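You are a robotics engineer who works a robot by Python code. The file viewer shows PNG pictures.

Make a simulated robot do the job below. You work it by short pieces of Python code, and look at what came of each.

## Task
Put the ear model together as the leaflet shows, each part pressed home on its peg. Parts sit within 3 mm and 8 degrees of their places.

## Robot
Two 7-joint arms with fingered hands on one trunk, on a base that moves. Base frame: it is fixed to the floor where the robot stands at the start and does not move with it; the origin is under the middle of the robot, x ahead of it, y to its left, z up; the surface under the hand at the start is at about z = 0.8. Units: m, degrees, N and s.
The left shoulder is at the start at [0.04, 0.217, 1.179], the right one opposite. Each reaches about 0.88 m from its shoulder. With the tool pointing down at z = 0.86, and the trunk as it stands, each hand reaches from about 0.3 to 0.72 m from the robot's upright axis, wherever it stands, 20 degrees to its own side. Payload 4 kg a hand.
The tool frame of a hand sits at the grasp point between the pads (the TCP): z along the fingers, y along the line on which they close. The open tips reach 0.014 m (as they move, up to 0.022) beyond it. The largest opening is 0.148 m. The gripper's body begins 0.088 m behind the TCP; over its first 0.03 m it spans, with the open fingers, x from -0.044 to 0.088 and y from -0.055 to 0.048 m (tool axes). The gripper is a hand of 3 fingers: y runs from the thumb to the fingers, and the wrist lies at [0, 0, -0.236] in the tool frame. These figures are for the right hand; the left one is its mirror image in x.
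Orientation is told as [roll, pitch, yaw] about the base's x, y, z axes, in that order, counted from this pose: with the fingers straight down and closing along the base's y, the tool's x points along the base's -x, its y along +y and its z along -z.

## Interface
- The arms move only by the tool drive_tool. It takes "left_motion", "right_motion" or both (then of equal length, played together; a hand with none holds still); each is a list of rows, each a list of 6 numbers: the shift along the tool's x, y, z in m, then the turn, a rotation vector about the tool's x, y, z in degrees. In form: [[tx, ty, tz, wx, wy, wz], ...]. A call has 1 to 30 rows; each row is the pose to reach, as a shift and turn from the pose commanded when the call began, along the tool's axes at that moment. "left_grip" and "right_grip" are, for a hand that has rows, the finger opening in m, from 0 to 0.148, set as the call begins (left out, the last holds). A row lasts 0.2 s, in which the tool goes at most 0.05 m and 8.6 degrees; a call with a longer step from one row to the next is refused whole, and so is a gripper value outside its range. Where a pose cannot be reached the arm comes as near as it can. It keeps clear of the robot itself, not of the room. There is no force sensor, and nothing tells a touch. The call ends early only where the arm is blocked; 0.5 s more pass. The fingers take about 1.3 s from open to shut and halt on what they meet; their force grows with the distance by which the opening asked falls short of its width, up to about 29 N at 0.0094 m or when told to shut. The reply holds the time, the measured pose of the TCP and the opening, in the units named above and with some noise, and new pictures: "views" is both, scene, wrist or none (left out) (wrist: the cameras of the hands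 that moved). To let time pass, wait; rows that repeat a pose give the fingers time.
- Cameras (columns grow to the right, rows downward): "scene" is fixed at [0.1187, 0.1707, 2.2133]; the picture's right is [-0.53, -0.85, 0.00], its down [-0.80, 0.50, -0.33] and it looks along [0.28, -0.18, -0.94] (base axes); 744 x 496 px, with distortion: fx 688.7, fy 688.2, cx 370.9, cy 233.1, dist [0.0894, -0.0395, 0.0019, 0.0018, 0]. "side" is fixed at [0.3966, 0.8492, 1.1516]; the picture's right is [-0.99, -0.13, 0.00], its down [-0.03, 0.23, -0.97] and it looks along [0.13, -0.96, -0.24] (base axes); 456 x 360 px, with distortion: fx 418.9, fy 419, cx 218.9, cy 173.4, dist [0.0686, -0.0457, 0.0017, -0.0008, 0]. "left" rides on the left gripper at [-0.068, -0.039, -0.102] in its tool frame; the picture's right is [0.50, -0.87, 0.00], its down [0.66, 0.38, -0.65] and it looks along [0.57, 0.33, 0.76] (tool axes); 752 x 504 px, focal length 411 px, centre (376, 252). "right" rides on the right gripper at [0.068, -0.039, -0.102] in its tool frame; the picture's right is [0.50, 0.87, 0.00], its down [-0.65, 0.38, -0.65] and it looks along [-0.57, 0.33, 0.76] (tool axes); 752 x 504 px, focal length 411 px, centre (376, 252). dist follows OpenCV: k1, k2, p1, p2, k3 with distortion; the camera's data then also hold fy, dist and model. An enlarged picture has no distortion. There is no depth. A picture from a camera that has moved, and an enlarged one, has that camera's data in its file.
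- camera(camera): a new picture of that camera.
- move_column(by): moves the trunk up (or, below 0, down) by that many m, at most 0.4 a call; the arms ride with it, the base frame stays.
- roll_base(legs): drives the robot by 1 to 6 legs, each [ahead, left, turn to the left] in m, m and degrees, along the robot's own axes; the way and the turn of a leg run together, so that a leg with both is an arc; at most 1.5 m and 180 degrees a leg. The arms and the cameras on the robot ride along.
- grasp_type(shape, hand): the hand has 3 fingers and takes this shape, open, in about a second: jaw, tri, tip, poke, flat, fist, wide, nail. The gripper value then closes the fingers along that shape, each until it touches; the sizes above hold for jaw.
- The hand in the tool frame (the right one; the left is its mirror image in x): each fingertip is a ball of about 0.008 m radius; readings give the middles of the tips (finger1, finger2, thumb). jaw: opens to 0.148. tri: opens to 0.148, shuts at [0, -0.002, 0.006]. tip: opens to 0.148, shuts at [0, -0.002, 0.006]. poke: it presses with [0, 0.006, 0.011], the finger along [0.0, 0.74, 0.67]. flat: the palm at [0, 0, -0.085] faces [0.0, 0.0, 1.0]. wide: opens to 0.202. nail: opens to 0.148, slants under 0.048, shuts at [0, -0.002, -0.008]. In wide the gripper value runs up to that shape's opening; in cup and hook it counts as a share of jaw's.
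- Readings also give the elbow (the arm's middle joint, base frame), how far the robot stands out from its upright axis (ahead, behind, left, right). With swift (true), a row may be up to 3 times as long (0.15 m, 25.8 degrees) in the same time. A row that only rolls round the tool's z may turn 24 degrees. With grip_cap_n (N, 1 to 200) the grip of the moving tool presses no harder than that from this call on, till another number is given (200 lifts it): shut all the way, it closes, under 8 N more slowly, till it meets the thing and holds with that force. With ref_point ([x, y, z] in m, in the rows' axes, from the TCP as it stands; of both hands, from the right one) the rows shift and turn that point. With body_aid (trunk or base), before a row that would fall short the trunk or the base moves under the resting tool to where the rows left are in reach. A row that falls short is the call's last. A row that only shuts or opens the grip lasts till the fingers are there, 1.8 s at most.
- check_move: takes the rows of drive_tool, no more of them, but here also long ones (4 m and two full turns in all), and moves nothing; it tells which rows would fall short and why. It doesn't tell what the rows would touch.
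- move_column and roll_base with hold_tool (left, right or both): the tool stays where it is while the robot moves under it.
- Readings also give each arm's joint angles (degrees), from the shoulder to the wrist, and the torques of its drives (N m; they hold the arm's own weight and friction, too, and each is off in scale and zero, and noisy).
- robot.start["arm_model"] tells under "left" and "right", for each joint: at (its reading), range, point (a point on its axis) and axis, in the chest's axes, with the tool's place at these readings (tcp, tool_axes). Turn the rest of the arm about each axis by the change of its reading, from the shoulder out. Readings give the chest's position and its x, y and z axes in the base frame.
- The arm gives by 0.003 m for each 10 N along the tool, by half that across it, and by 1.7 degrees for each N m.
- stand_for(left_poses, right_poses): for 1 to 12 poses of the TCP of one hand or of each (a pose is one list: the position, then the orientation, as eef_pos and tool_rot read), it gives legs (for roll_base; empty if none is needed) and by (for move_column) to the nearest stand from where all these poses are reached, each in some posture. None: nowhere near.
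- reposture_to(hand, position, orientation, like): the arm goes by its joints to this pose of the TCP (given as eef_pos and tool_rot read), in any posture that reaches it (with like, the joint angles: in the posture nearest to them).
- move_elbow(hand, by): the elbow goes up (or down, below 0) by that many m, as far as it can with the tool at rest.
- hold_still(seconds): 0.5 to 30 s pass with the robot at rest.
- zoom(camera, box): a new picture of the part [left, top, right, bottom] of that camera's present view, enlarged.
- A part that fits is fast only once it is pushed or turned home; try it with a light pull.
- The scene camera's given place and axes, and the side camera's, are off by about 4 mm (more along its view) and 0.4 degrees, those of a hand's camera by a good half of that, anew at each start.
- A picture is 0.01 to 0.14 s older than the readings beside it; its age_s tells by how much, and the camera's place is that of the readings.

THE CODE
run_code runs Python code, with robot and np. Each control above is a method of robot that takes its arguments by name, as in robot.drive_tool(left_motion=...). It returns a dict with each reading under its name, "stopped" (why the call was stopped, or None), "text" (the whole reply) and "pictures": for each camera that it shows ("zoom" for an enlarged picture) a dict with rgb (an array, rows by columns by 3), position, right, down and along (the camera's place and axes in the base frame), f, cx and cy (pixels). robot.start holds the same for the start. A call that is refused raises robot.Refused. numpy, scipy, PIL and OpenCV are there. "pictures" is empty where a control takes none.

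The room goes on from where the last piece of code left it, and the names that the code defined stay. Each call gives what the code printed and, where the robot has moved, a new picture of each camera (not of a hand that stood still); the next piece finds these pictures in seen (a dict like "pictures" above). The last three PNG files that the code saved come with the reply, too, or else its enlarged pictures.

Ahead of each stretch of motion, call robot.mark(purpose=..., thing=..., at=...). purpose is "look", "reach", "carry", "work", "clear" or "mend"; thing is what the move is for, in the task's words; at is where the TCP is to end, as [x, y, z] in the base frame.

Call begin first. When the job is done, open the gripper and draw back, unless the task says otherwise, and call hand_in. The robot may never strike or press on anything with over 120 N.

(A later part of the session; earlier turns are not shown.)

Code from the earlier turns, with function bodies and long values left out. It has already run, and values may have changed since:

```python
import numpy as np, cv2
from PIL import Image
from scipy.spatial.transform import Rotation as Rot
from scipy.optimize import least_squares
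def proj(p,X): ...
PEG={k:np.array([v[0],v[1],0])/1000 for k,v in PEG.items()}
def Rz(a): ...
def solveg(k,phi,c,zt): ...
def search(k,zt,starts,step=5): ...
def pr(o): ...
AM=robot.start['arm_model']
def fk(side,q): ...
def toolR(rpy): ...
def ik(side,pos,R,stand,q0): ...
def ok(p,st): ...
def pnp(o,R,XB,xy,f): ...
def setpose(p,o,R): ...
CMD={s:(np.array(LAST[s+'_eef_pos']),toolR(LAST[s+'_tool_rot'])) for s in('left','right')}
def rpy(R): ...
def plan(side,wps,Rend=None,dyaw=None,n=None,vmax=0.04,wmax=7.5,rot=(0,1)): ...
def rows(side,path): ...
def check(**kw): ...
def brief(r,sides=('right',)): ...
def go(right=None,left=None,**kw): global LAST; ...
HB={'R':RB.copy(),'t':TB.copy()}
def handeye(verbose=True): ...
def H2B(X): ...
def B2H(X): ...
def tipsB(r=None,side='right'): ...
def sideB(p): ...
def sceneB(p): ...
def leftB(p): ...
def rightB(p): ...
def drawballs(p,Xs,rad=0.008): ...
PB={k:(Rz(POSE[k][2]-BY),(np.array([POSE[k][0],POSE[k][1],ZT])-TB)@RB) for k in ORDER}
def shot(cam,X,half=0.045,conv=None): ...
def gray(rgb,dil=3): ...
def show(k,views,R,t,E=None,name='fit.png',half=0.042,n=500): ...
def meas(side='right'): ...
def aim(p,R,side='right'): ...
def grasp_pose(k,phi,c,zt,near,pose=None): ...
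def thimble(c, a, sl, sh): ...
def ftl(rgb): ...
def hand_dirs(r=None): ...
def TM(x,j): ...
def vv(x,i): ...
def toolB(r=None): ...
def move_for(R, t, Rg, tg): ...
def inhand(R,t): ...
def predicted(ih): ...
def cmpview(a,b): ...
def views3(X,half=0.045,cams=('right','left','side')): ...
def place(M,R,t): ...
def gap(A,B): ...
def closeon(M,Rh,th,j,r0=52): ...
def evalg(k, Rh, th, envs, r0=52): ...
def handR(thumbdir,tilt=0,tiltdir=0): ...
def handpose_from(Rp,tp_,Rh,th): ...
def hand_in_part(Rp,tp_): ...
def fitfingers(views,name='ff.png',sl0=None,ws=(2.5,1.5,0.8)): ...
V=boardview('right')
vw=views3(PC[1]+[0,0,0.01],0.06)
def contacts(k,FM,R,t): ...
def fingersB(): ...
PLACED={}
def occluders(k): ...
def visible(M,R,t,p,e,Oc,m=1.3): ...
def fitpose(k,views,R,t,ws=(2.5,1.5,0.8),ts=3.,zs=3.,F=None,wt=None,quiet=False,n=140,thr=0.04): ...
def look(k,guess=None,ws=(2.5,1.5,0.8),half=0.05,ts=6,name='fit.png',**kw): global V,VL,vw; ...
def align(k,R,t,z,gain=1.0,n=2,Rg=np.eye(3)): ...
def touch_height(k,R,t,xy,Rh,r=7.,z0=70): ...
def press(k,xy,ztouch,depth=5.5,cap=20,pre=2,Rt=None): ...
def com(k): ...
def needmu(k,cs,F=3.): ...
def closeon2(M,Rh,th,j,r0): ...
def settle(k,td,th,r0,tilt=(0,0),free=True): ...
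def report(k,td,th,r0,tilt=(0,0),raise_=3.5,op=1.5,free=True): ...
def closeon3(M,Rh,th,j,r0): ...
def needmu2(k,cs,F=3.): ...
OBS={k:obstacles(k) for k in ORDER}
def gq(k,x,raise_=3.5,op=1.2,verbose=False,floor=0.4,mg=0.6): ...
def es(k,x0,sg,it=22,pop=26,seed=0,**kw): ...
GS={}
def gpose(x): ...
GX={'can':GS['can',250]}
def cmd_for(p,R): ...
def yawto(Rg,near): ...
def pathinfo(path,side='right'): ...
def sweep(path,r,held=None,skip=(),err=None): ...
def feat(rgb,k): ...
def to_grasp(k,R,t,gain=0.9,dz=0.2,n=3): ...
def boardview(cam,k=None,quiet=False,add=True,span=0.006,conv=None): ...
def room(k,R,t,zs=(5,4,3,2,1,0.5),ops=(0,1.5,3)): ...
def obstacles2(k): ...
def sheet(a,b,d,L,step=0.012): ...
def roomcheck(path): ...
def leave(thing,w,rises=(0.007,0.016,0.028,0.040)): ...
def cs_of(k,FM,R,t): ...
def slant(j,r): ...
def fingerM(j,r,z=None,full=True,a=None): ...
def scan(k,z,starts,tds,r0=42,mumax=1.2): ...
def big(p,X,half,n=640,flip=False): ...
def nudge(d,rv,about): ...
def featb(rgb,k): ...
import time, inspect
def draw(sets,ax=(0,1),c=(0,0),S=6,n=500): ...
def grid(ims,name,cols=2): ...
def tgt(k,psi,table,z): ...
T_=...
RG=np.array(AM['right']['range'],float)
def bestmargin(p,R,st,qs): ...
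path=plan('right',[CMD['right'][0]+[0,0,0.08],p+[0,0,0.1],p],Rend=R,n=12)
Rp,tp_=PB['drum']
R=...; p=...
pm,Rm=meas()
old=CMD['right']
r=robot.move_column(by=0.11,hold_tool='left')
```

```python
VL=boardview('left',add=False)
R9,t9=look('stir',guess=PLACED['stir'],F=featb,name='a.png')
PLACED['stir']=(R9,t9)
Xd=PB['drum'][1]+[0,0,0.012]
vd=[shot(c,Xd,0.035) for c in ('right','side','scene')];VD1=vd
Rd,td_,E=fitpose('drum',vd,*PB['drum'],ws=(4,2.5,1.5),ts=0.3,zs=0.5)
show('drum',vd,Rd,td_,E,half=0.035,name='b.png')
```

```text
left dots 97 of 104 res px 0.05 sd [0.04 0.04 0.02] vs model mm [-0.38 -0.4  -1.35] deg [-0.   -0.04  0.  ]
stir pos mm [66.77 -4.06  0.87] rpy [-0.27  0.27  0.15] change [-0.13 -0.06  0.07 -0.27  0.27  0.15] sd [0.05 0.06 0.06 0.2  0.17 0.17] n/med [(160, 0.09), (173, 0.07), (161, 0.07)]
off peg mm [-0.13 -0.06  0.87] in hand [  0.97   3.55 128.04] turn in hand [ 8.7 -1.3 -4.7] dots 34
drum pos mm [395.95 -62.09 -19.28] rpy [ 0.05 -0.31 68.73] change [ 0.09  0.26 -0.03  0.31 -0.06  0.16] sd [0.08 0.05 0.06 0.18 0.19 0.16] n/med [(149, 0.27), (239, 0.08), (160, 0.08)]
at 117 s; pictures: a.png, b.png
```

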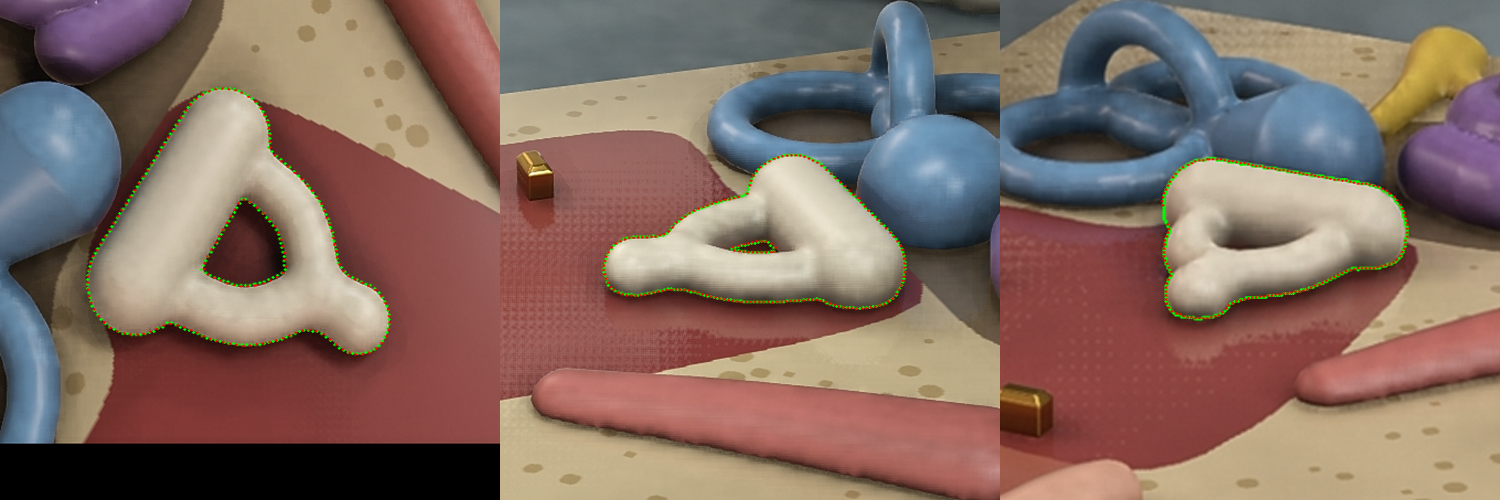

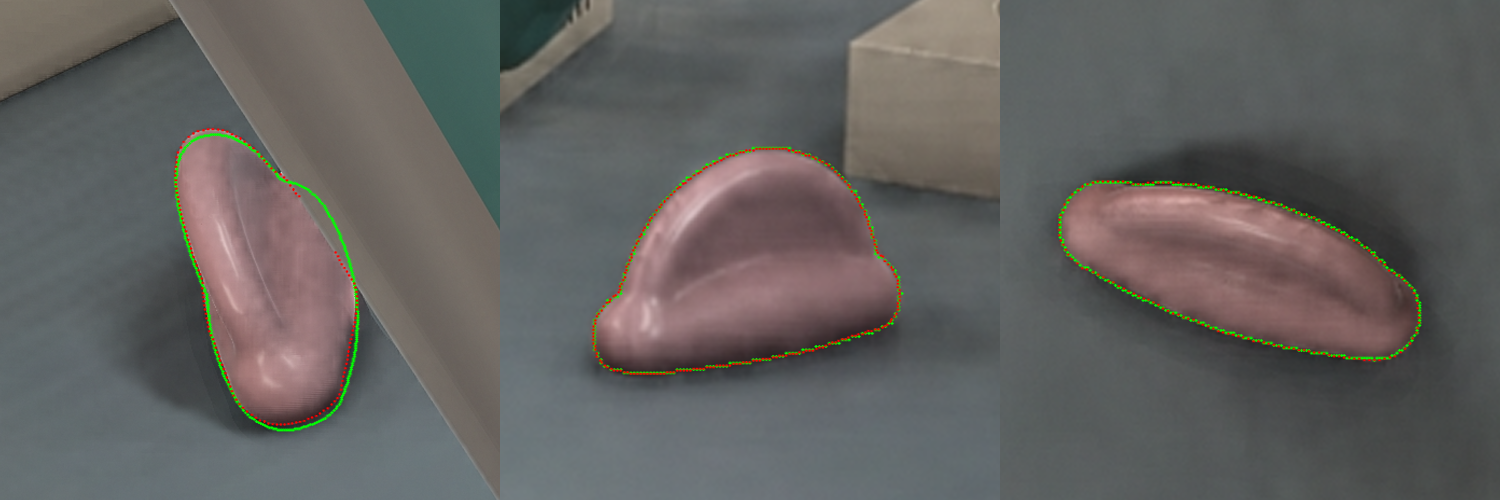

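```python
PB['drum']=(Rz(68.7),np.array([0.39595,-0.0621,-0.01925]))
OBS['drum']=obstacles2('drum')
def es2(k,x0,sg,pen,it=18,pop=24,seed=0,**kw):
    rng=np.random.default_rng(seed);m=np.array(x0,float);C=np.diag(np.array(sg,float)**2);F_=lambda x:gq(k,x,**kw)+pen(x);best=(F_(m),m)
    for i in range(it):
        X=rng.multivariate_normal(m,C,pop);c=np.array([F_(x) for x in X]);j=c.argsort()[:pop//4]
        if c[j[0]]<best[0]: best=(c[j[0]],X[j[0]])
        El=np.vstack([X[j],best[1]]);d=El-m;C=0.6*C+0.4*d.T@d/len(d);m=El.mean(0)
    gq(k,best[1],verbose=True,**kw);return best[1]
def leans(x):
    l=np.array([x[5],-x[4]]);return l@[np.cos(np.radians(78)),np.sin(np.radians(78))],l@[np.cos(np.radians(168)),np.sin(np.radians(168))]
pen=lambda x:0.02*max(0,7-leans(x)[0])+0.02*max(0,abs(leans(x)[1])-6)
t0=time.time()
for s,x0 in enumerate(([166.8,4.7,-2.3,21.5,-8.5,-3,13.2],[168,4,0,21.5,-7,1.5,13.2],[168,4,0,18,-7,1.5,14.5],[168,4,0,24,-7,1.5,12.5])):
    x=es2('drum',x0,[4,1,1.5,1.5,2,2,.6],pen,seed=s,raise_=1.0);GS['drum',10+s]=x;print(np.round(leans(x),1),time.time()-t0)
```

```text
drum [170.7   4.8  -0.6  21.7  -8.7  -4.1  12.7] cost 0.47 mu 0.20 r  14.9  12.0  11.6 | up  -5.4  -5.0   9.0 | floor   4.9   9.8   6.9 | own   2.3   2.5   2.8 | seat  10.8  21.2  12.3 | raised  11.5  21.9  12.8
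[7.6 5.8] 6.846067667007446
drum [164.9   4.4  -0.9  21.2  -5.7  -2.9  13.6] cost 0.54 mu 0.20 r  12.5  15.2  11.4 | up -13.1   5.1   7.4 | floor   5.1   8.9   6.8 | own   2.1   2.6   2.8 | seat  13.6  19.7  11.1 | raised  14.2  20.4  11.6
[4.9 4. ] 12.252602815628052
drum [162.5   4.1  -3.4  16.9  -7.8  -3.   16.1] cost 0.78 mu 0.77 r  16.0  15.9  16.3 | up  20.9  -0.2  36.6 | floor   0.4   5.4   2.0 | own   2.6   2.8   3.2 | seat  11.3  17.3   8.5 | raised  11.9  17.8   8.9
[7.  4.5] 18.448846578598022
drum [167.2   5.4   1.8  25.6  -9.   -5.5  12.5] cost 0.73 mu 0.64 r  11.9  12.4  13.7 | up   3.1   4.6  -5.3 | floor   9.2  14.0  10.1 | own   2.7   2.6   4.0 | seat  14.3  25.2  10.7 | raised  15.0  25.8  11.3
[7.6 7.2] 26.7887065410614
at 117 s; pictures: none, as the robot has not moved
```

```python
GX['drum']=np.array([168.,4.6,-0.8,21.5,-8.2,-2.5,13.0]);gq('drum',GX['drum'],verbose=True)
Rh,th=gpose(GX['drum']);pg,Rg_=handpose_from(*PB['drum'],Rh,th+Rh@[0,0,26])
pc,Rc=cmd_for(pg,Rg_);dy,PSIn=yawto(Rc,218);print(dy,PSIn,pg)
p0=CMD['right'][0]
path=plan('right',[p0+(pc-p0)*[.45,.45,.25]+[0.02,0,0],pc+[0.02,0.03,0.035],pc],Rend=Rc,dyaw=dy,rot=(0,0.85))
print(len(path));pathinfo(path);sweep(path,22);roomcheck(path);check(right=path)
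```

```text
drum [168.    4.6  -0.8  21.5  -8.2  -2.5  13. ] cost 4.21 mu 4.07 r  13.9  13.5  11.5 | up  -7.8  -0.5 -30.6 | floor   4.6   9.6   7.1 | own   2.1   2.6   2.9 | seat  11.7  20.6  11.9 | raised  14.1  22.9  13.7
55.03534196119787 217.99111254226725 [ 0.3425 -0.2871  0.8499]
12
max step mm 37.699999999999996 deg 7.0
clearance [89.9, 84.0, 80.7, 72.6, 77.6, 84.0, 100.2, 75.7, 46.4, 26.0, 19.3, 15.6]
room mm [232, 229, 224, 222, 224, 231, 241, 255, 272, 281, 264, 259]
every row is in reach
right fingertips at the last pose, as now bent (base frame): [[0.348, -0.286, 0.844], [0.34, -0.292, 0.846], [0.338, -0.282, 0.844]]
at 117 s; pictures: scene, side
```

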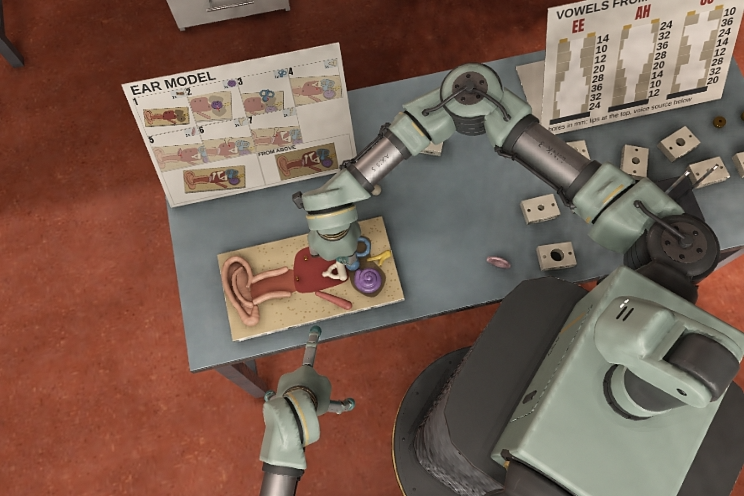

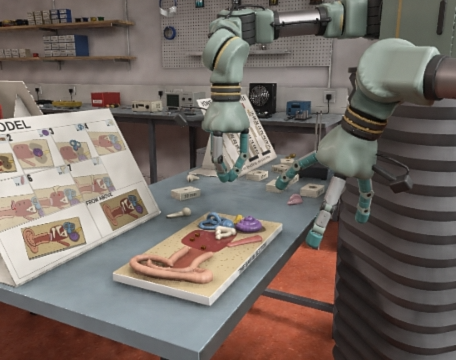

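```python
robot.mark(purpose='reach',thing='eardrum',at=handpose_from(*PB['drum'],Rh,th)[0].tolist())
r=go(path,right_grip=0.028,grip_cap_n=20);PSI=PSIn
vd=[shot(c,Xd,0.035) for c in ('right','side','scene')];VD2=vd
Rd,td_,E=fitpose('drum',vd[:2],*PB['drum'],ws=(4,2.5,1.5),ts=0.3,zs=1)
show('drum',vd,Rd,td_,E+[np.zeros((0,2))],half=0.035,name='b.png')
Image.fromarray(vd[0]['rgb']).save('a.png')
```

```text
t 120.9 stopped None chest z 1.2927
right pos [ 0.3424 -0.2868  0.8508] rot [4.1, -7.3, -142.1] -cmd mm [-0.9  1.5  3.6] w 0.0284 q [78.7, 48.2, -130.6, 136.2, -150.3, 82.3, -29.2] tau [11.88, 2.14, 3.8, 3.03, 0.05, 0.04, 0.07] elbow [0.4732, -0.4677, 1.2234]
   tips r [22.2 21.8 22.7] z [6.7 6.  6. ] dir [ 30.3 149.7 -90. ]
drum pos mm [395.32 -62.13 -19.24] rpy [ 0.13 -0.35 68.89] change [-0.63 -0.03  0.01  0.37 -0.    0.19] sd [0.11 0.06 0.07 0.21 0.21 0.23] n/med [(123, 0.14), (231, 0.12)]
at 121 s; pictures: scene, right, side, b.png, a.png
```

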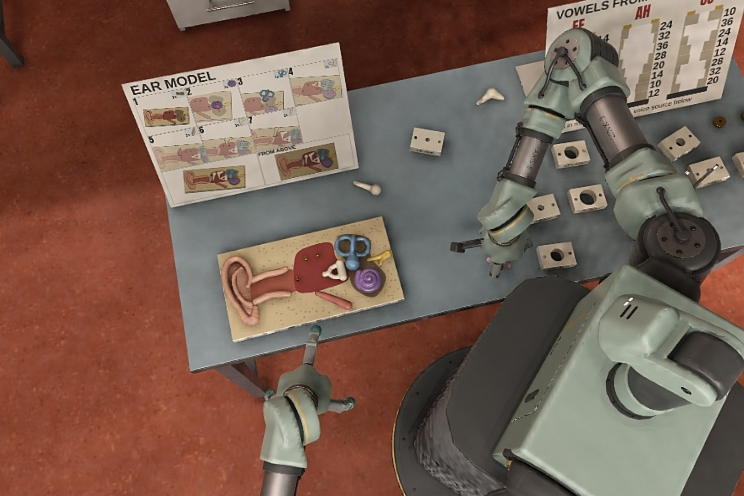

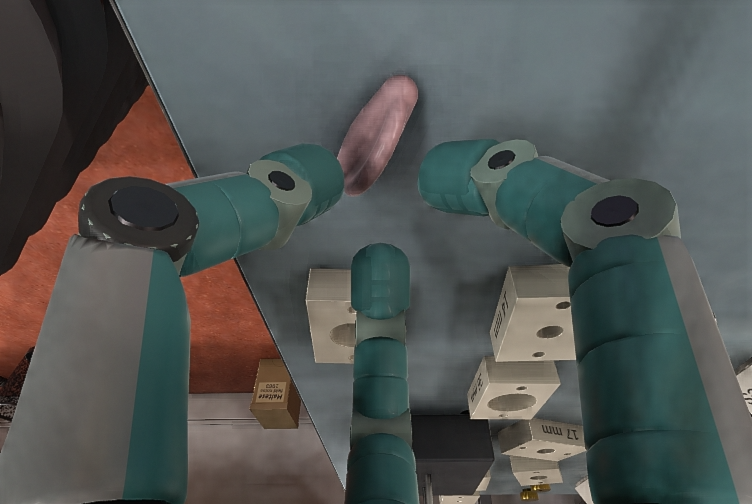

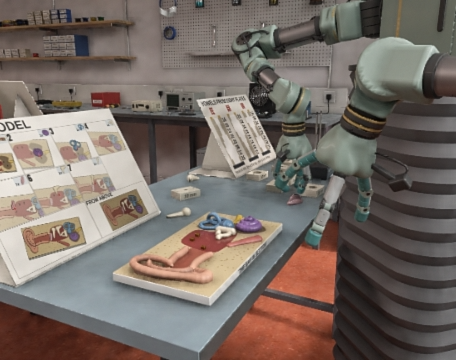

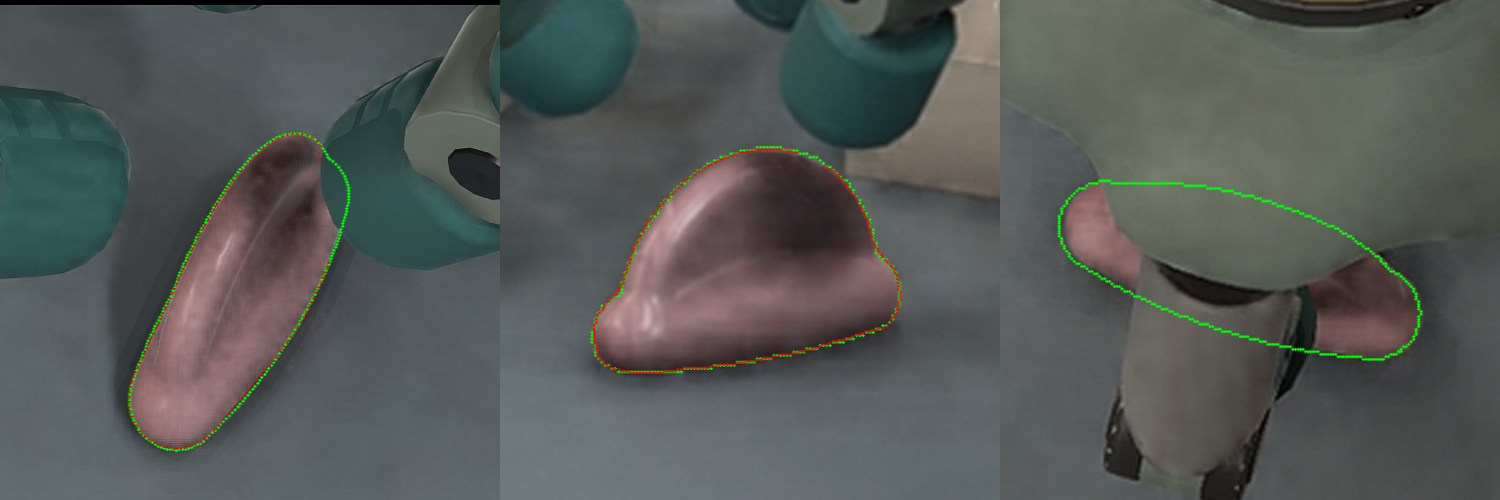

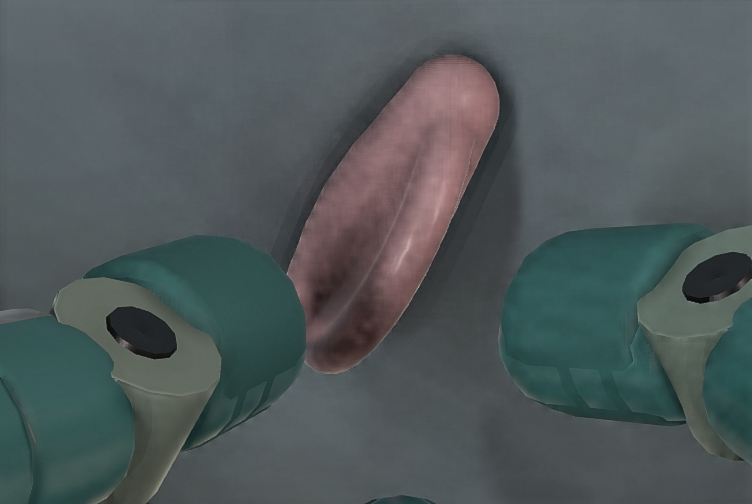

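```python
for td in (166,168,170):
  for xx in (4.8,5.3,5.8):
    for z in (21,22,23):
        gq('drum',np.array([td,xx,-0.9,z,-8.2,-3.0,12.8]),verbose=True)
```

```text
drum [166.    4.8  -0.9  21.   -8.2  -3.   12.8] cost 1.55 mu 1.46 r  12.6  14.0  12.1 | up  39.5   1.4  52.6 | floor   4.3   9.3   6.3 | own   2.0   2.5   2.5 | seat  12.5  20.4  11.0 | raised  14.9  22.5  12.8
drum [166.    4.8  -0.9  22.   -8.2  -3.   12.8] cost 2.43 mu 2.35 r  12.2  13.7  12.1 | up -12.7   1.7 -27.9 | floor   5.3  10.2   7.3 | own   2.0   2.6   3.3 | seat  13.4  21.1  11.5 | raised  15.8  23.2  13.4
drum [166.    4.8  -0.9  23.   -8.2  -3.   12.8] cost 1.77 mu 1.74 r  12.3  13.4  12.6 | up  -7.2   7.1 -21.9 | floor   6.3  11.2   8.3 | own   2.2   2.7   3.8 | seat  14.1  21.8  11.8 | raised  16.4  23.9  13.7
drum [166.    5.3  -0.9  21.   -8.2  -3.   12.8] cost 1.46 mu 1.41 r  11.9  13.1  12.6 | up  39.2  -0.4  52.5 | floor   4.3   9.1   6.3 | own   2.0   2.4   2.5 | seat  12.7  20.4  10.9 | raised  15.2  22.6  12.7
drum [166.    5.3  -0.9  22.   -8.2  -3.   12.8] cost 2.28 mu 2.12 r  10.9  12.9  12.6 | up -17.3   1.5 -28.0 | floor   5.3  10.1   7.3 | own   1.8   2.5   3.2 | seat  13.8  21.1  11.4 | raised  16.4  23.3  13.3
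drum [166.    5.3  -0.9  23.   -8.2  -3.   12.8] cost 1.60 mu 1.49 r  11.3  12.7  13.1 | up -11.7   2.0 -22.0 | floor   6.3  11.0   8.3 | own   2.0   2.6   3.8 | seat  14.4  21.9  11.7 | raised  16.9  24.1  13.6
drum [166.    5.8  -0.9  21.   -8.2  -3.   12.8] cost 1.57 mu 1.42 r  11.1  12.1  13.1 | up  38.9  -6.0  52.5 | floor   4.3   8.9   6.3 | own   2.0   2.2   2.5 | seat  12.9  20.5  10.8 | raised  15.6  22.8  12.6
drum [166.    5.8  -0.9  22.   -8.2  -3.   12.8] cost 9.67 mu 9.25 r   9.7  12.0  13.1 | up  37.2  -0.6 -28.1 | floor   5.4   9.9   7.3 | own   1.7   2.3   3.2 | seat  14.1  21.1  11.3 | raised  16.9  23.5  13.2
drum [166.    5.8  -0.9  23.   -8.2  -3.   12.8] cost 1.87 mu 1.51 r  10.2  11.9  13.6 | up -15.9  -0.3 -22.1 | floor   6.4  10.9   8.3 | own   1.9   2.5   3.8 | seat  14.8  21.9  11.6 | raised  17.5  24.2  13.5
drum [168.    4.8  -0.9  21.   -8.2  -3.   12.8] cost 1.84 mu 1.78 r  13.4  13.1  11.9 | up  39.5  -3.8  53.3 | floor   4.2   9.1   6.4 | own   2.0   2.5   2.5 | seat  11.7  20.3  11.6 | raised  14.1  22.6  13.4
drum [168.    4.8  -0.9  22.   -8.2  -3.   12.8] cost 2.68 mu 2.64 r  13.4  13.0  12.0 | up  -8.0   1.6 -27.8 | floor   5.2  10.1   7.4 | own   2.1   2.6   3.3 | seat  12.5  21.0  12.0 | raised  14.8  23.3  13.8
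drum [168.    4.8  -0.9  23.   -8.2  -3.   12.8] cost 1.65 mu 1.63 r  13.4  12.7  12.6 | up  -7.1   2.2 -21.9 | floor   6.2  11.0   8.4 | own   2.2   2.7   3.8 | seat  13.1  21.8  12.3 | raised  15.5  24.1  14.2
drum [168.    5.3  -0.9  21.   -8.2  -3.   12.8] cost 1.74 mu 1.71 r  12.6  12.2  12.4 | up  39.3  -4.0  53.2 | floor   4.2   8.9   6.4 | own   2.0   2.3   2.5 | seat  11.9  20.4  11.5 | raised  14.5  22.8  13.3
drum [168.    5.3  -0.9  22.   -8.2  -3.   12.8] cost 2.23 mu 2.18 r  12.2  12.1  12.5 | up -12.9  -3.4 -28.0 | floor   5.2   9.9   7.4 | own   1.9   2.4   3.3 | seat  12.9  21.1  11.9 | raised  15.4  23.5  13.8
drum [168.    5.3  -0.9  23.   -8.2  -3.   12.8] cost 1.68 mu 1.63 r  12.4  11.9  13.1 | up  -7.3   1.9 -22.0 | floor   6.2  10.9   8.4 | own   2.1   2.6   3.8 | seat  13.6  21.8  12.2 | raised  16.0  24.2  14.1
drum [168.    5.8  -0.9  21.   -8.2  -3.   12.8] cost 1.79 mu 1.62 r  11.9  11.1  12.9 | up  39.1  -6.2  53.2 | floor   4.2   8.7   6.4 | own   1.9   2.1   2.5 | seat  12.1  20.5  11.4 | raised  14.8  22.9  13.2
drum [168.    5.8  -0.9  22.   -8.2  -3.   12.8] cost 2.45 mu 2.18 r  10.9  11.1  13.0 | up -13.2  -3.7 -28.1 | floor   5.3   9.7   7.4 | own   1.7   2.3   3.3 | seat  13.3  21.2  11.9 | raised  16.1  23.6  13.7
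drum [168.    5.8  -0.9  23.   -8.2  -3.   12.8] cost 1.66 mu 1.41 r  11.3  11.0  13.5 | up -11.8  -2.8 -22.1 | floor   6.3  10.7   8.4 | own   2.0   2.4   3.8 | seat  14.0  21.9  12.1 | raised  16.5  24.3  14.0
drum [170.    4.8  -0.9  21.   -8.2  -3.   12.8] cost 7.26 mu 7.06 r  14.6  12.3  11.7 | up  -5.3  -3.9  53.2 | floor   4.1   9.0   6.5 | own   2.1   2.4   2.5 | seat  10.8  20.3  12.2 | raised  13.1  22.7  13.9
drum [170.    4.8  -0.9  22.   -8.2  -3.   12.8] cost 3.21 mu 3.03 r  14.6  12.2  12.0 | up  -5.2  -3.3 -27.9 | floor   5.1   9.9   7.5 | own   2.2   2.5   3.4 | seat  11.4  21.0  12.5 | raised  13.8  23.4  14.3
drum [170.    4.8  -0.9  23.   -8.2  -3.   12.8] cost 2.16 mu 1.99 r  14.6  12.0  12.5 | up  -4.8   2.1 -21.9 | floor   6.1  10.9   8.5 | own   2.3   2.7   3.8 | seat  12.1  21.8  12.8 | raised  14.6  24.2  14.6
drum [170.    5.3  -0.9  21.   -8.2  -3.   12.8] cost 1.93 mu 1.78 r  13.5  11.2  12.2 | up  39.4  -9.0  53.2 | floor   4.1   8.7   6.5 | own   1.9   2.2   2.5 | seat  11.2  20.5  12.1 | raised  13.7  22.8  13.8
drum [170.    5.3  -0.9  22.   -8.2  -3.   12.8] cost 3.17 mu 3.04 r  13.5  11.3  12.4 | up  -5.5  -3.5 -28.0 | floor   5.1   9.8   7.5 | own   2.1   2.4   3.4 | seat  12.0  21.1  12.5 | raised  14.4  23.5  14.2
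drum [170.    5.3  -0.9  23.   -8.2  -3.   12.8] cost 1.96 mu 1.82 r  13.6  11.2  13.0 | up  -5.1  -2.7 -22.0 | floor   6.1  10.7   8.5 | own   2.2   2.5   3.8 | seat  12.6  21.8  12.7 | raised  15.1  24.2  14.6
drum [170.    5.8  -0.9  21.   -8.2  -3.   12.8] cost 2.05 mu 1.76 r  12.7  10.2  12.7 | up  39.1  -9.2  53.2 | floor   4.1   8.5   6.5 | own   1.9   2.1   2.5 | seat  11.4  20.6  12.0 | raised  14.0  22.9  13.7
drum [170.    5.8  -0.9  22.   -8.2  -3.   12.8] cost 2.76 mu 2.49 r  12.3  10.3  12.9 | up -11.0  -8.3 -28.1 | floor   5.2   9.6   7.5 | own   1.9   2.2   3.4 | seat  12.4  21.2  12.4 | raised  15.0  23.6  14.2
drum [170.    5.8  -0.9  23.   -8.2  -3.   12.8] cost 1.99 mu 1.71 r  12.4  10.3  13.5 | up -10.3  -2.9 -22.1 | floor   6.2  10.6   8.5 | own   2.0   2.4   3.8 | seat  13.2  21.9  12.7 | raised  15.6  24.3  14.5
at 121 s; pictures: none, as the robot has not moved
```

```python
GX['drum']=np.array([168.,5.3,-0.9,21.6,-8.2,-3.0,12.4])
Rd0=Rz(68.85)
Rh,th=hand_in_part(Rd0,td_);Rg,tg=gpose(GX['drum']);d=(tg-th)/1000;pc,Rc=CMD['right'];D=HB['R']@Rd0@Rg@Rh.T@Rd0.T@HB['R'].T;d=HB['R']@Rd0@d;print(d*1000)
path=plan('right',[pc+d],Rend=D@Rc,n=3);sweep(path,19,err=meas()[0]-pc);check(right=path)
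r=go(path,right_grip=0.022)
vd=[shot(c,Xd,0.04) for c in ('right','side')];VD3=vd
Rd,td_,E=fitpose('drum',vd,Rd0,td_,ws=(2.5,1.5,1),ts=0.3,zs=1)
show('drum',vd,Rd,td_,E,half=0.04,name='b.png')
print(hand_in_part(Rd,td_)[1].round(2),GX['drum'][1:4])
FM=fitfingers(vd);contacts('drum',FM,Rd,td_)
```

```text
[ -0.7081  -3.7442 -26.5188]
clearance [9.0, 3.5, 2.2]
every row is in reach
right fingertips at the last pose, as now bent (base frame): [[0.363, -0.288, 0.817], [0.334, -0.311, 0.822], [0.328, -0.274, 0.817]]
t 121.9 stopped None chest z 1.2927
right pos [ 0.3415 -0.289   0.824 ] rot [4.6, -7.4, -141.9] -cmd mm [-1.1  3.   3.3] w 0.0224 q [74.7, 47.1, -131.2, 132.7, -153.3, 80.7, -28.5] tau [12.24, 2.94, 3.16, 2.98, -0.01, -0.01, -0.04] elbow [0.4742, -0.4614, 1.2026]
   tips r [19.2 18.  19.3] z [6.2 6.3 6. ] dir [ 31.4 150.7 -90.9]
drum pos mm [394.65 -62.6  -19.14] rpy [ 0.4  -0.43 68.13] change [-0.67 -0.48  0.1   0.54  0.22 -0.71] sd [0.13 0.12 0.09 0.24 0.25 0.41] n/med [(124, 0.13), (160, 0.13)]
[ 5.02 -0.07 21.18] [ 5.3 -0.9 21.6]
finger 0 r 19.2 offset out,tan,up [-2.43  0.4   3.  ] slant 52.3 model 50.5 lowest z -12.07 [7, 83]
finger 1 r 18.0 offset out,tan,up [ 1.   -1.29  1.05] slant 43.9 model 47.2 lowest z -8.3 [45, 18]
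finger 2 r 19.3 offset out,tan,up [-0.52  2.27  0.86] slant 31.6 model 33.0 lowest z -12.3 [46, 80]
   gap 1.82 up angle 3.0 lowest in part 6.8
   gap 2.63 up angle 7.4 lowest in part 10.9
   gap 3.22 up angle 46.3 lowest in part 7.0
at 122 s; pictures: scene, right, side, b.png, ff.png
```

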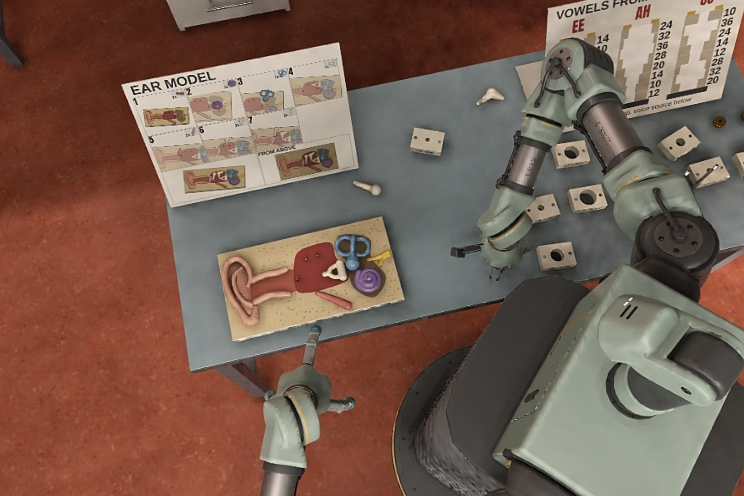

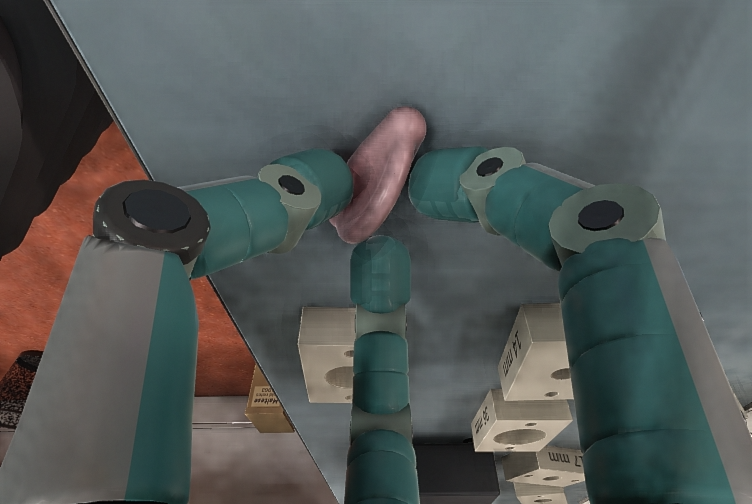

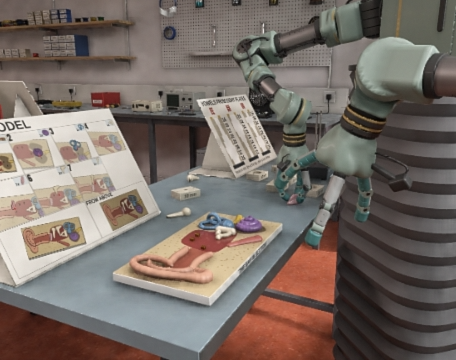

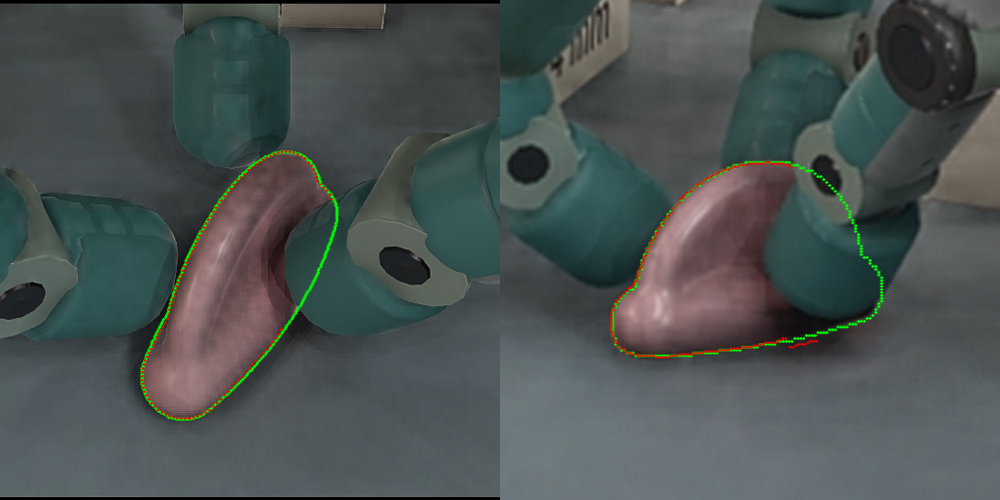

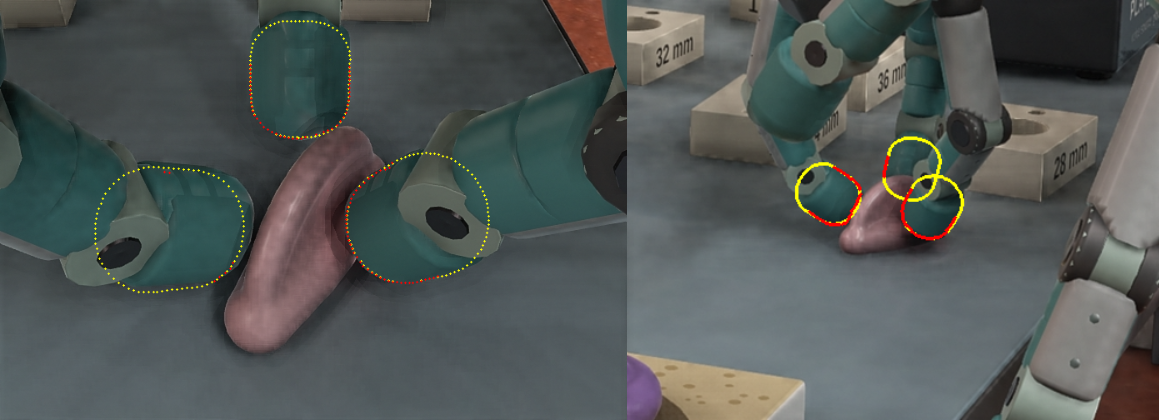

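```python
pc,Rc=CMD['right']
r=go([(pc,Rc)],right_grip=0.0,grip_cap_n=4)
vd=[shot(c,Xd,0.04) for c in ('right','side')]
Rd,td_,E=fitpose('drum',vd,Rd,td_,ws=(3,2,1.5,1),ts=4,zs=2)
show('drum',vd,Rd,td_,E,half=0.04,name='a.png')
IH=inhand(Rd,td_);print(hand_in_part(Rd,td_)[1].round(2))
```

```text
t 123.2 stopped None chest z 1.2927
right pos [ 0.3415 -0.289   0.824 ] rot [4.6, -7.4, -141.9] -cmd mm [-1.1  3.   3.3] w 0.0086 q [74.7, 47.1, -131.2, 132.7, -153.4, 80.7, -28.5] tau [12.33, 3.72, 3.58, 3.59, -0.11, 0.03, 0.0] elbow [0.4746, -0.4631, 1.2056]
   tips r [11.4 10.4 12.2] z [4.8 5.3 6.3] dir [ 37.2 144.8 -88.1]
drum pos mm [395.4  -61.8  -18.54] rpy [-0.35 -0.19 69.88] change [ 0.75  0.81  0.59 -0.49 -0.62  1.74] sd [0.14 0.1  0.1  0.33 0.42 0.28] n/med [(106, 0.11), (166, 0.09)]
[ 3.9  -0.07 20.61]
at 123 s; pictures: scene, right, side, a.png
```

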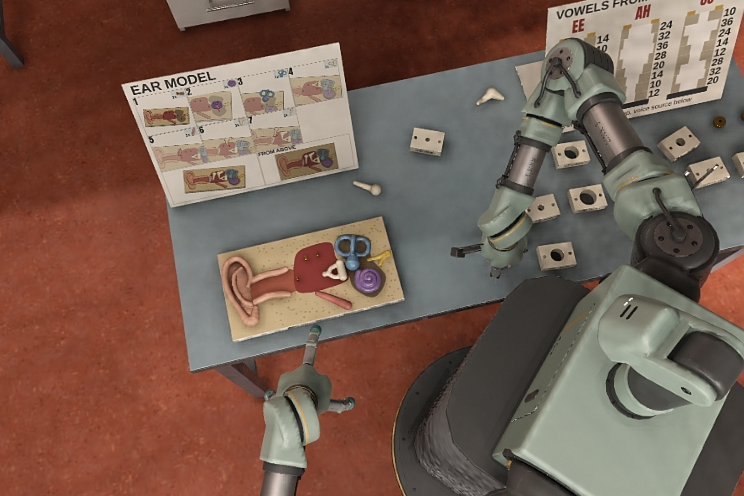

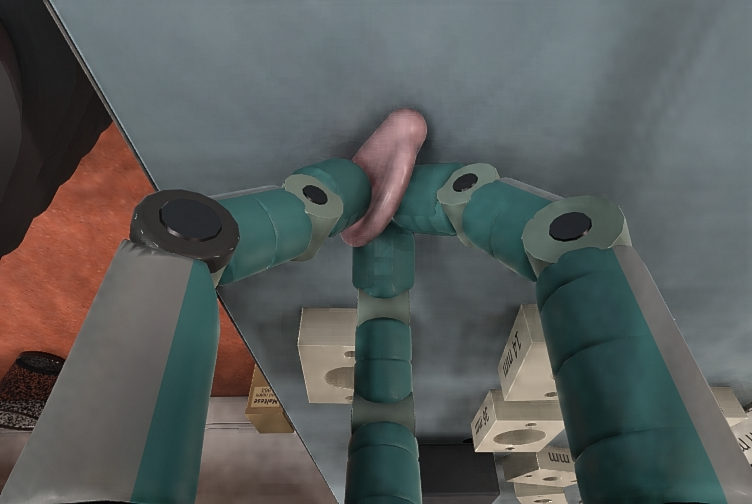

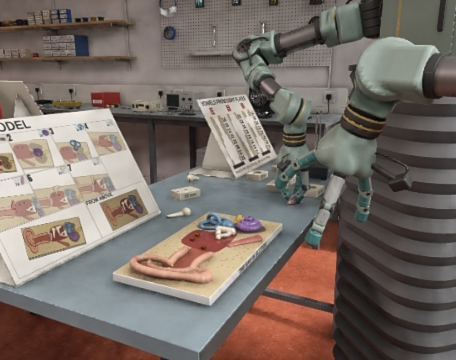

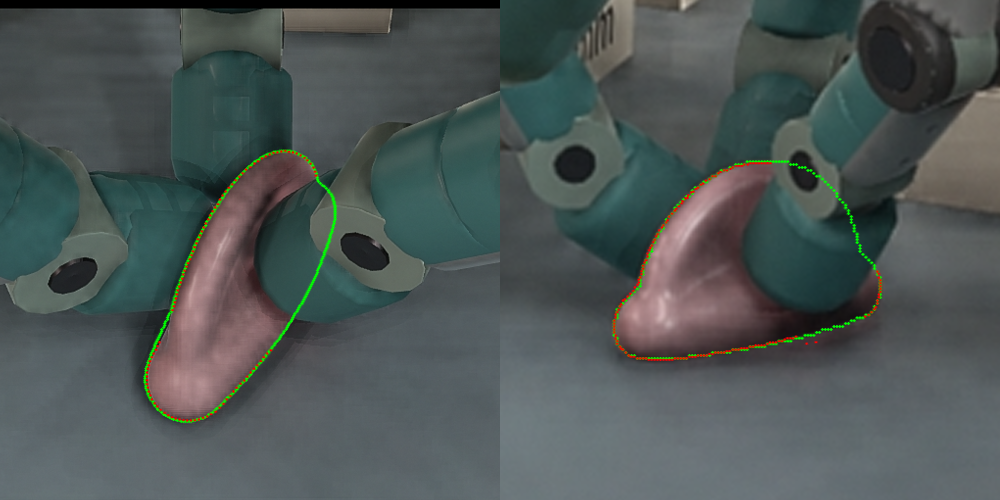

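```python
pf,Rf=handpose_from(np.eye(3),PEG['drum'],*hand_in_part(Rd,td_))
robot.mark(purpose='carry',thing='eardrum',at=pf.tolist())
pc,Rc=CMD['right'];before=vd[0]
r=go([(pc+[0,0,0.004],Rc),(pc+[0.001,0.001,0.012],Rc)])
R1,t1=predicted(IH)
vd=[shot(c,t1+[0,0,0.012],0.04) for c in ('right','side')]
R1,t1,E=fitpose('drum',vd,R1,t1,ws=(2,1.5,1),ts=4,zs=2)
show('drum',vd,R1,t1,E,half=0.04,name='a.png')
print((inhand(R1,t1)[1]-IH[1])*1000)
```

```text
t 124.3 stopped None chest z 1.2927
right pos [ 0.3423 -0.2891  0.8366] rot [4.6, -7.4, -141.9] -cmd mm [-1.3  1.9  3.9] w 0.0086 q [76.4, 47.7, -131.0, 134.2, -152.2, 81.6, -29.1] tau [13.14, 2.89, 3.84, 2.97, 0.06, -0.07, 0.04] elbow [0.4724, -0.4635, 1.2139]
   tips r [10.6 10.4 12.7] z [5.4 5.3 6.5] dir [ 35.  144.8 -90. ]
drum pos mm [396.24 -60.58  -7.77] rpy [-3.4   0.23 70.98] change [ 1.    0.42 -1.83 -1.41 -2.73  1.1 ] sd [0.14 0.11 0.09 0.35 0.35 0.31] n/med [(91, 0.1), (183, 0.1)]
[-0.3634  0.7514  1.9576]
at 124 s; pictures: scene, right, side, a.png
```

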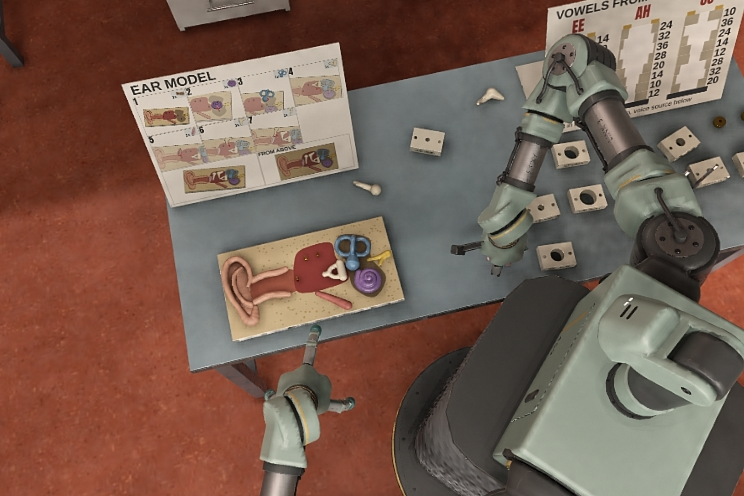

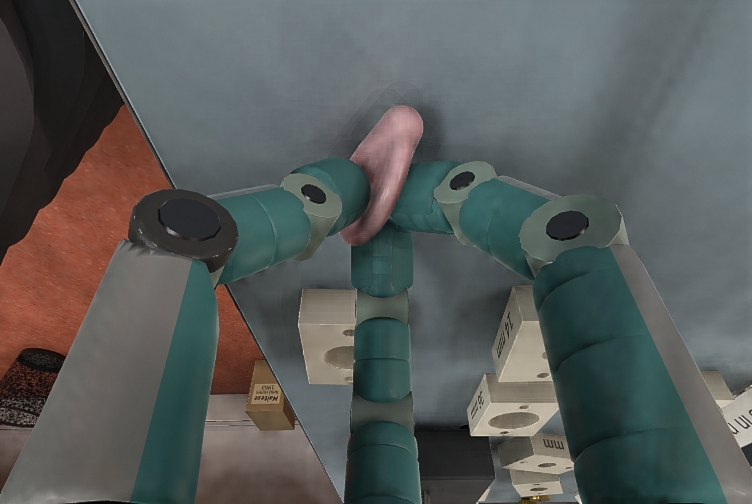

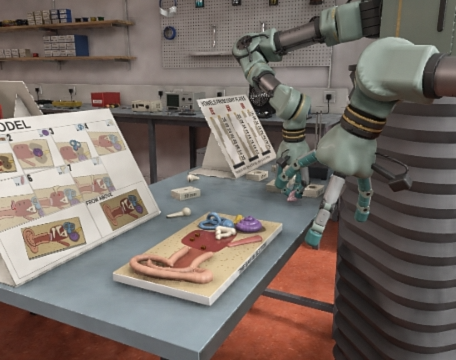

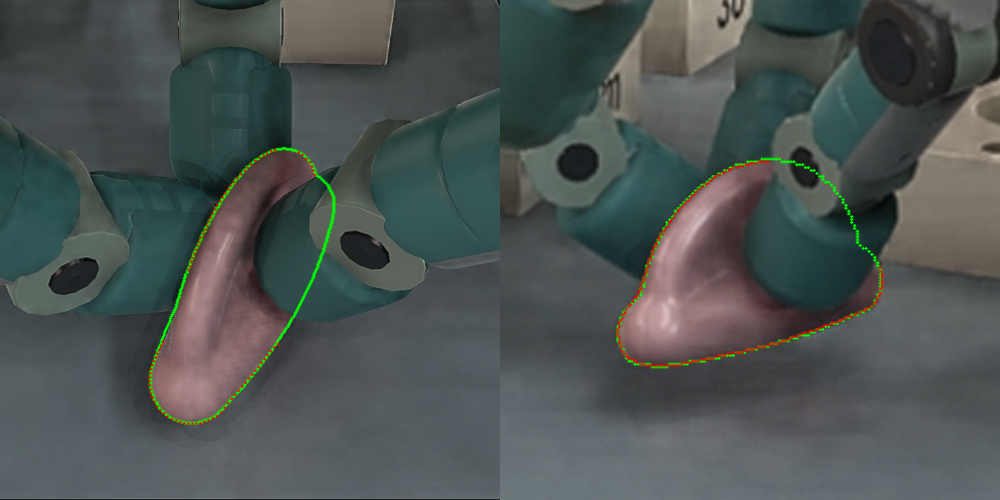

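```python
IH=inhand(R1,t1)
pc,Rc=move_for(R1,t1,np.eye(3),PEG['drum']+[0,0,0.0135]);dy,PSIn=yawto(Rc,150);print(dy,PSIn,pc,rpy(Rc))
p0=CMD['right'][0]
path=plan('right',[p0+[0.02,0.02,0.07],pc+[-0.03,-0.06,0.085],pc+[0,0,0.045],pc],Rend=Rc,dyaw=dy,rot=(0.1,0.9),n=17)
print(len(path));pathinfo(path);sweep(path,11.5,held=('drum',IH),skip=('drum',));roomcheck(path);check(right=path)
print(np.round([p[2] for p,_ in path],3))
```

```text
-70.92110814516491 147.3208189794667 [0.53   0.0892 0.8539] [  3.8146  -4.1685 147.3208]
17
max step mm 35.0 deg 6.7
clearance [60.5, 72.8, 96.1, 129.3, 116.2, 89.2, 66.5, 52.5, 51.1, 36.3, 40.0, 44.7, 42.9, 39.6, 27.2, 15.3, 12.6]
room mm [258, 267, 286, 270, 255, 242, 231, 223, 218, 216, 215, 207, 198, 188, 178, 170, 168]
every row is in reach
right fingertips at the last pose, as now bent (base frame): [[0.533, 0.081, 0.852], [0.518, 0.091, 0.853], [0.535, 0.102, 0.85]]
[0.837 0.847 0.861 0.874 0.884 0.892 0.898 0.903 0.906 0.908 0.908 0.905 0.899 0.887 0.872 0.859 0.854]
at 124 s; pictures: scene, side
```

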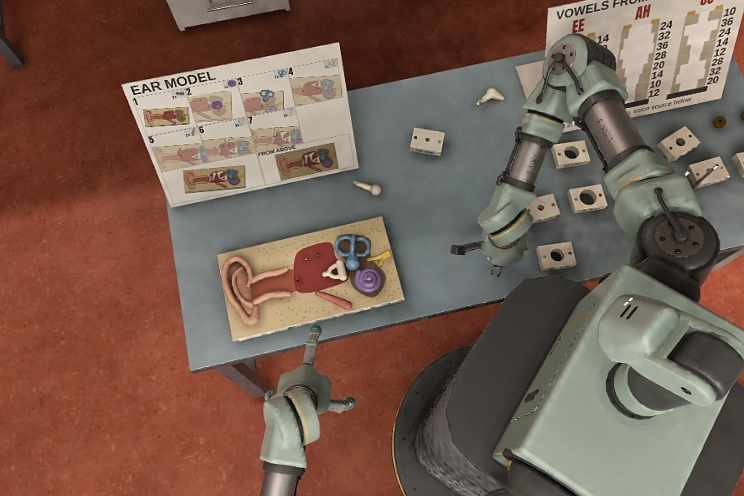

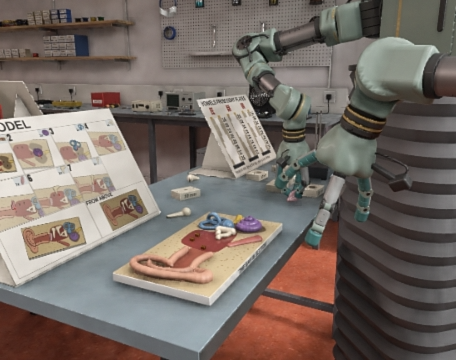

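```python
r=go(path);PSI=PSIn
R2,t2=look('drum',F=featb,ws=(4,2.5,1.5,0.8))
```

```text
t 128.4 stopped None chest z 1.2928
right pos [0.5296 0.0923 0.8567] rot [3.9, -3.9, 147.5] -cmd mm [-0.4  3.1  2.8] w 0.0088 q [73.3, -3.8, -100.0, 40.7, -115.8, 88.6, -14.1] tau [21.58, -2.24, 4.06, 0.81, -0.06, -0.17, 0.01] elbow [0.4345, -0.1455, 1.1862]
   tips r [10.6 10.4 12.7] z [5.4 5.  6.5] dir [ 35. 152. -90.]
drum pos mm [-28.67   2.5   13.36] rpy [ 0.37  1.12 -0.31] change [-1.12  1.95  1.01  0.2   1.08 -0.62] sd [0.09 0.12 0.08 0.36 0.34 0.25] n/med [(115, 0.1), (78, 0.25), (128, 0.12)]
off peg mm [-2.57  2.5  13.36] in hand [ 2.9  -6.09 20.94] turn in hand [ 1.1 -0.1  0.5] dots 16
at 128 s; pictures: scene, right, side, fit.png
```

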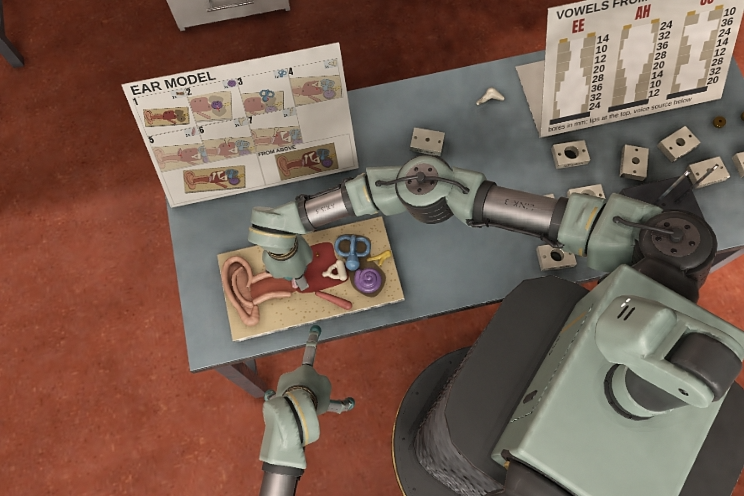

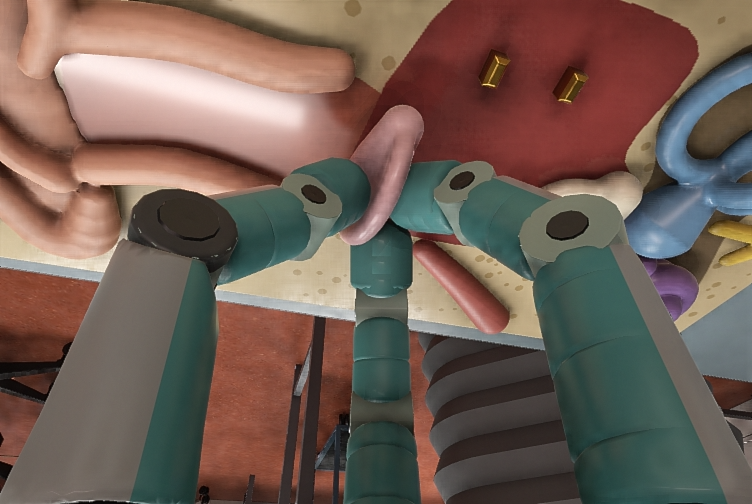

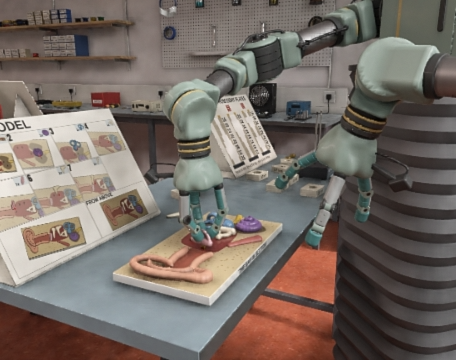

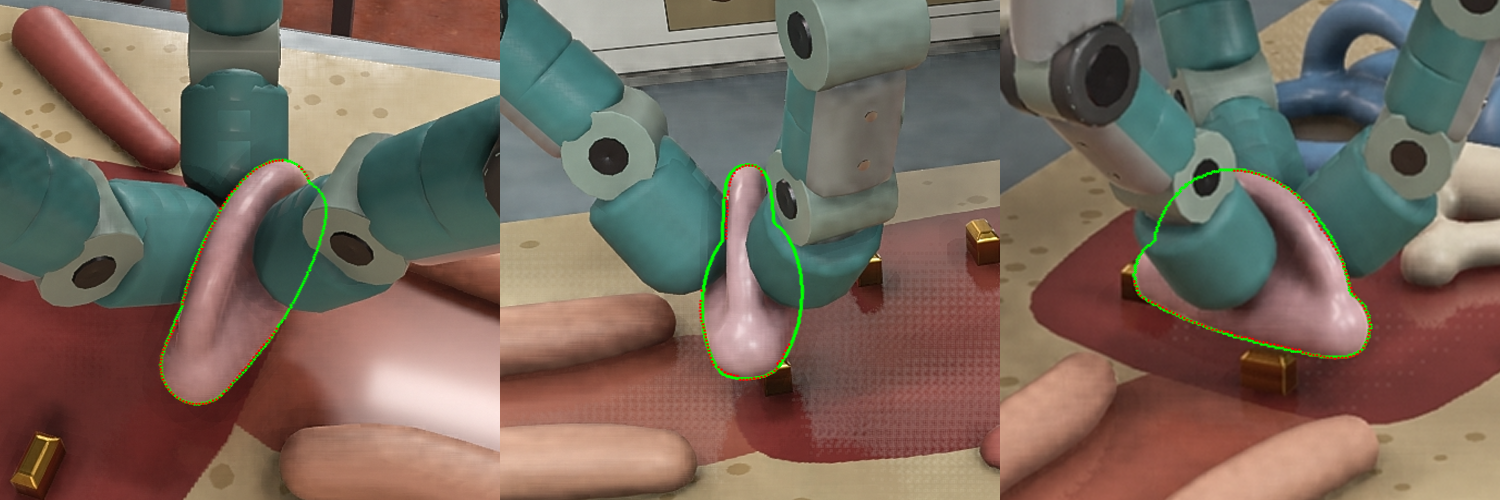

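```python
def pegview(p,k,half=0.012,n=480):
    X=PEG[k]+[0,0,0.004];c=proj(p,X)[0] if np.ndim(proj(p,X))>1 else proj(p,X);d=(X-p['position'])@p['along'];s=n/(2*half/d*p['f'])
    A=np.array([[s,0,n/2-s*c[0]],[0,s,n/2-s*c[1]]]);im=cv2.warpAffine(np.asarray(p['rgb']),A,(n,n),flags=cv2.INTER_CUBIC)
    for z,a,b in((0,2.5,4.5),(5.75,2.5,4.5),(7,1.25,3.25)):
        Q=np.array([[x*a,y*b,z] for x,y in((-1,-1),(1,-1),(1,1),(-1,1))])/1000+PEG[k];q=np.array([np.ravel(proj(p,x)) for x in Q])@A[:,:2].T+A[:,2]
        for x in q: cv2.circle(im,tuple(x.round().astype(int)),3,(0,255,0),-1)
    return im[::-1,::-1] if p['down'][2]>0 else im
grid([pegview(vw[1],'drum'),pegview(vw[2],'drum'),pegview(vw[0],'ham'),],'a.png',3)
vr2=setpose(shot('right',PEG['anv']/2+PEG['ham']/2,0.03),V['o'],V['R'])
grid([pegview(vr2,'ham'),pegview(vr2,'anv'),pegview(vw[1],'anv')],'b.png',3)
print(V['sd'])
```

```text
[0.0001 0.0001 0.     0.0005 0.0003 0.0002]
at 128 s; pictures: a.png, b.png
```

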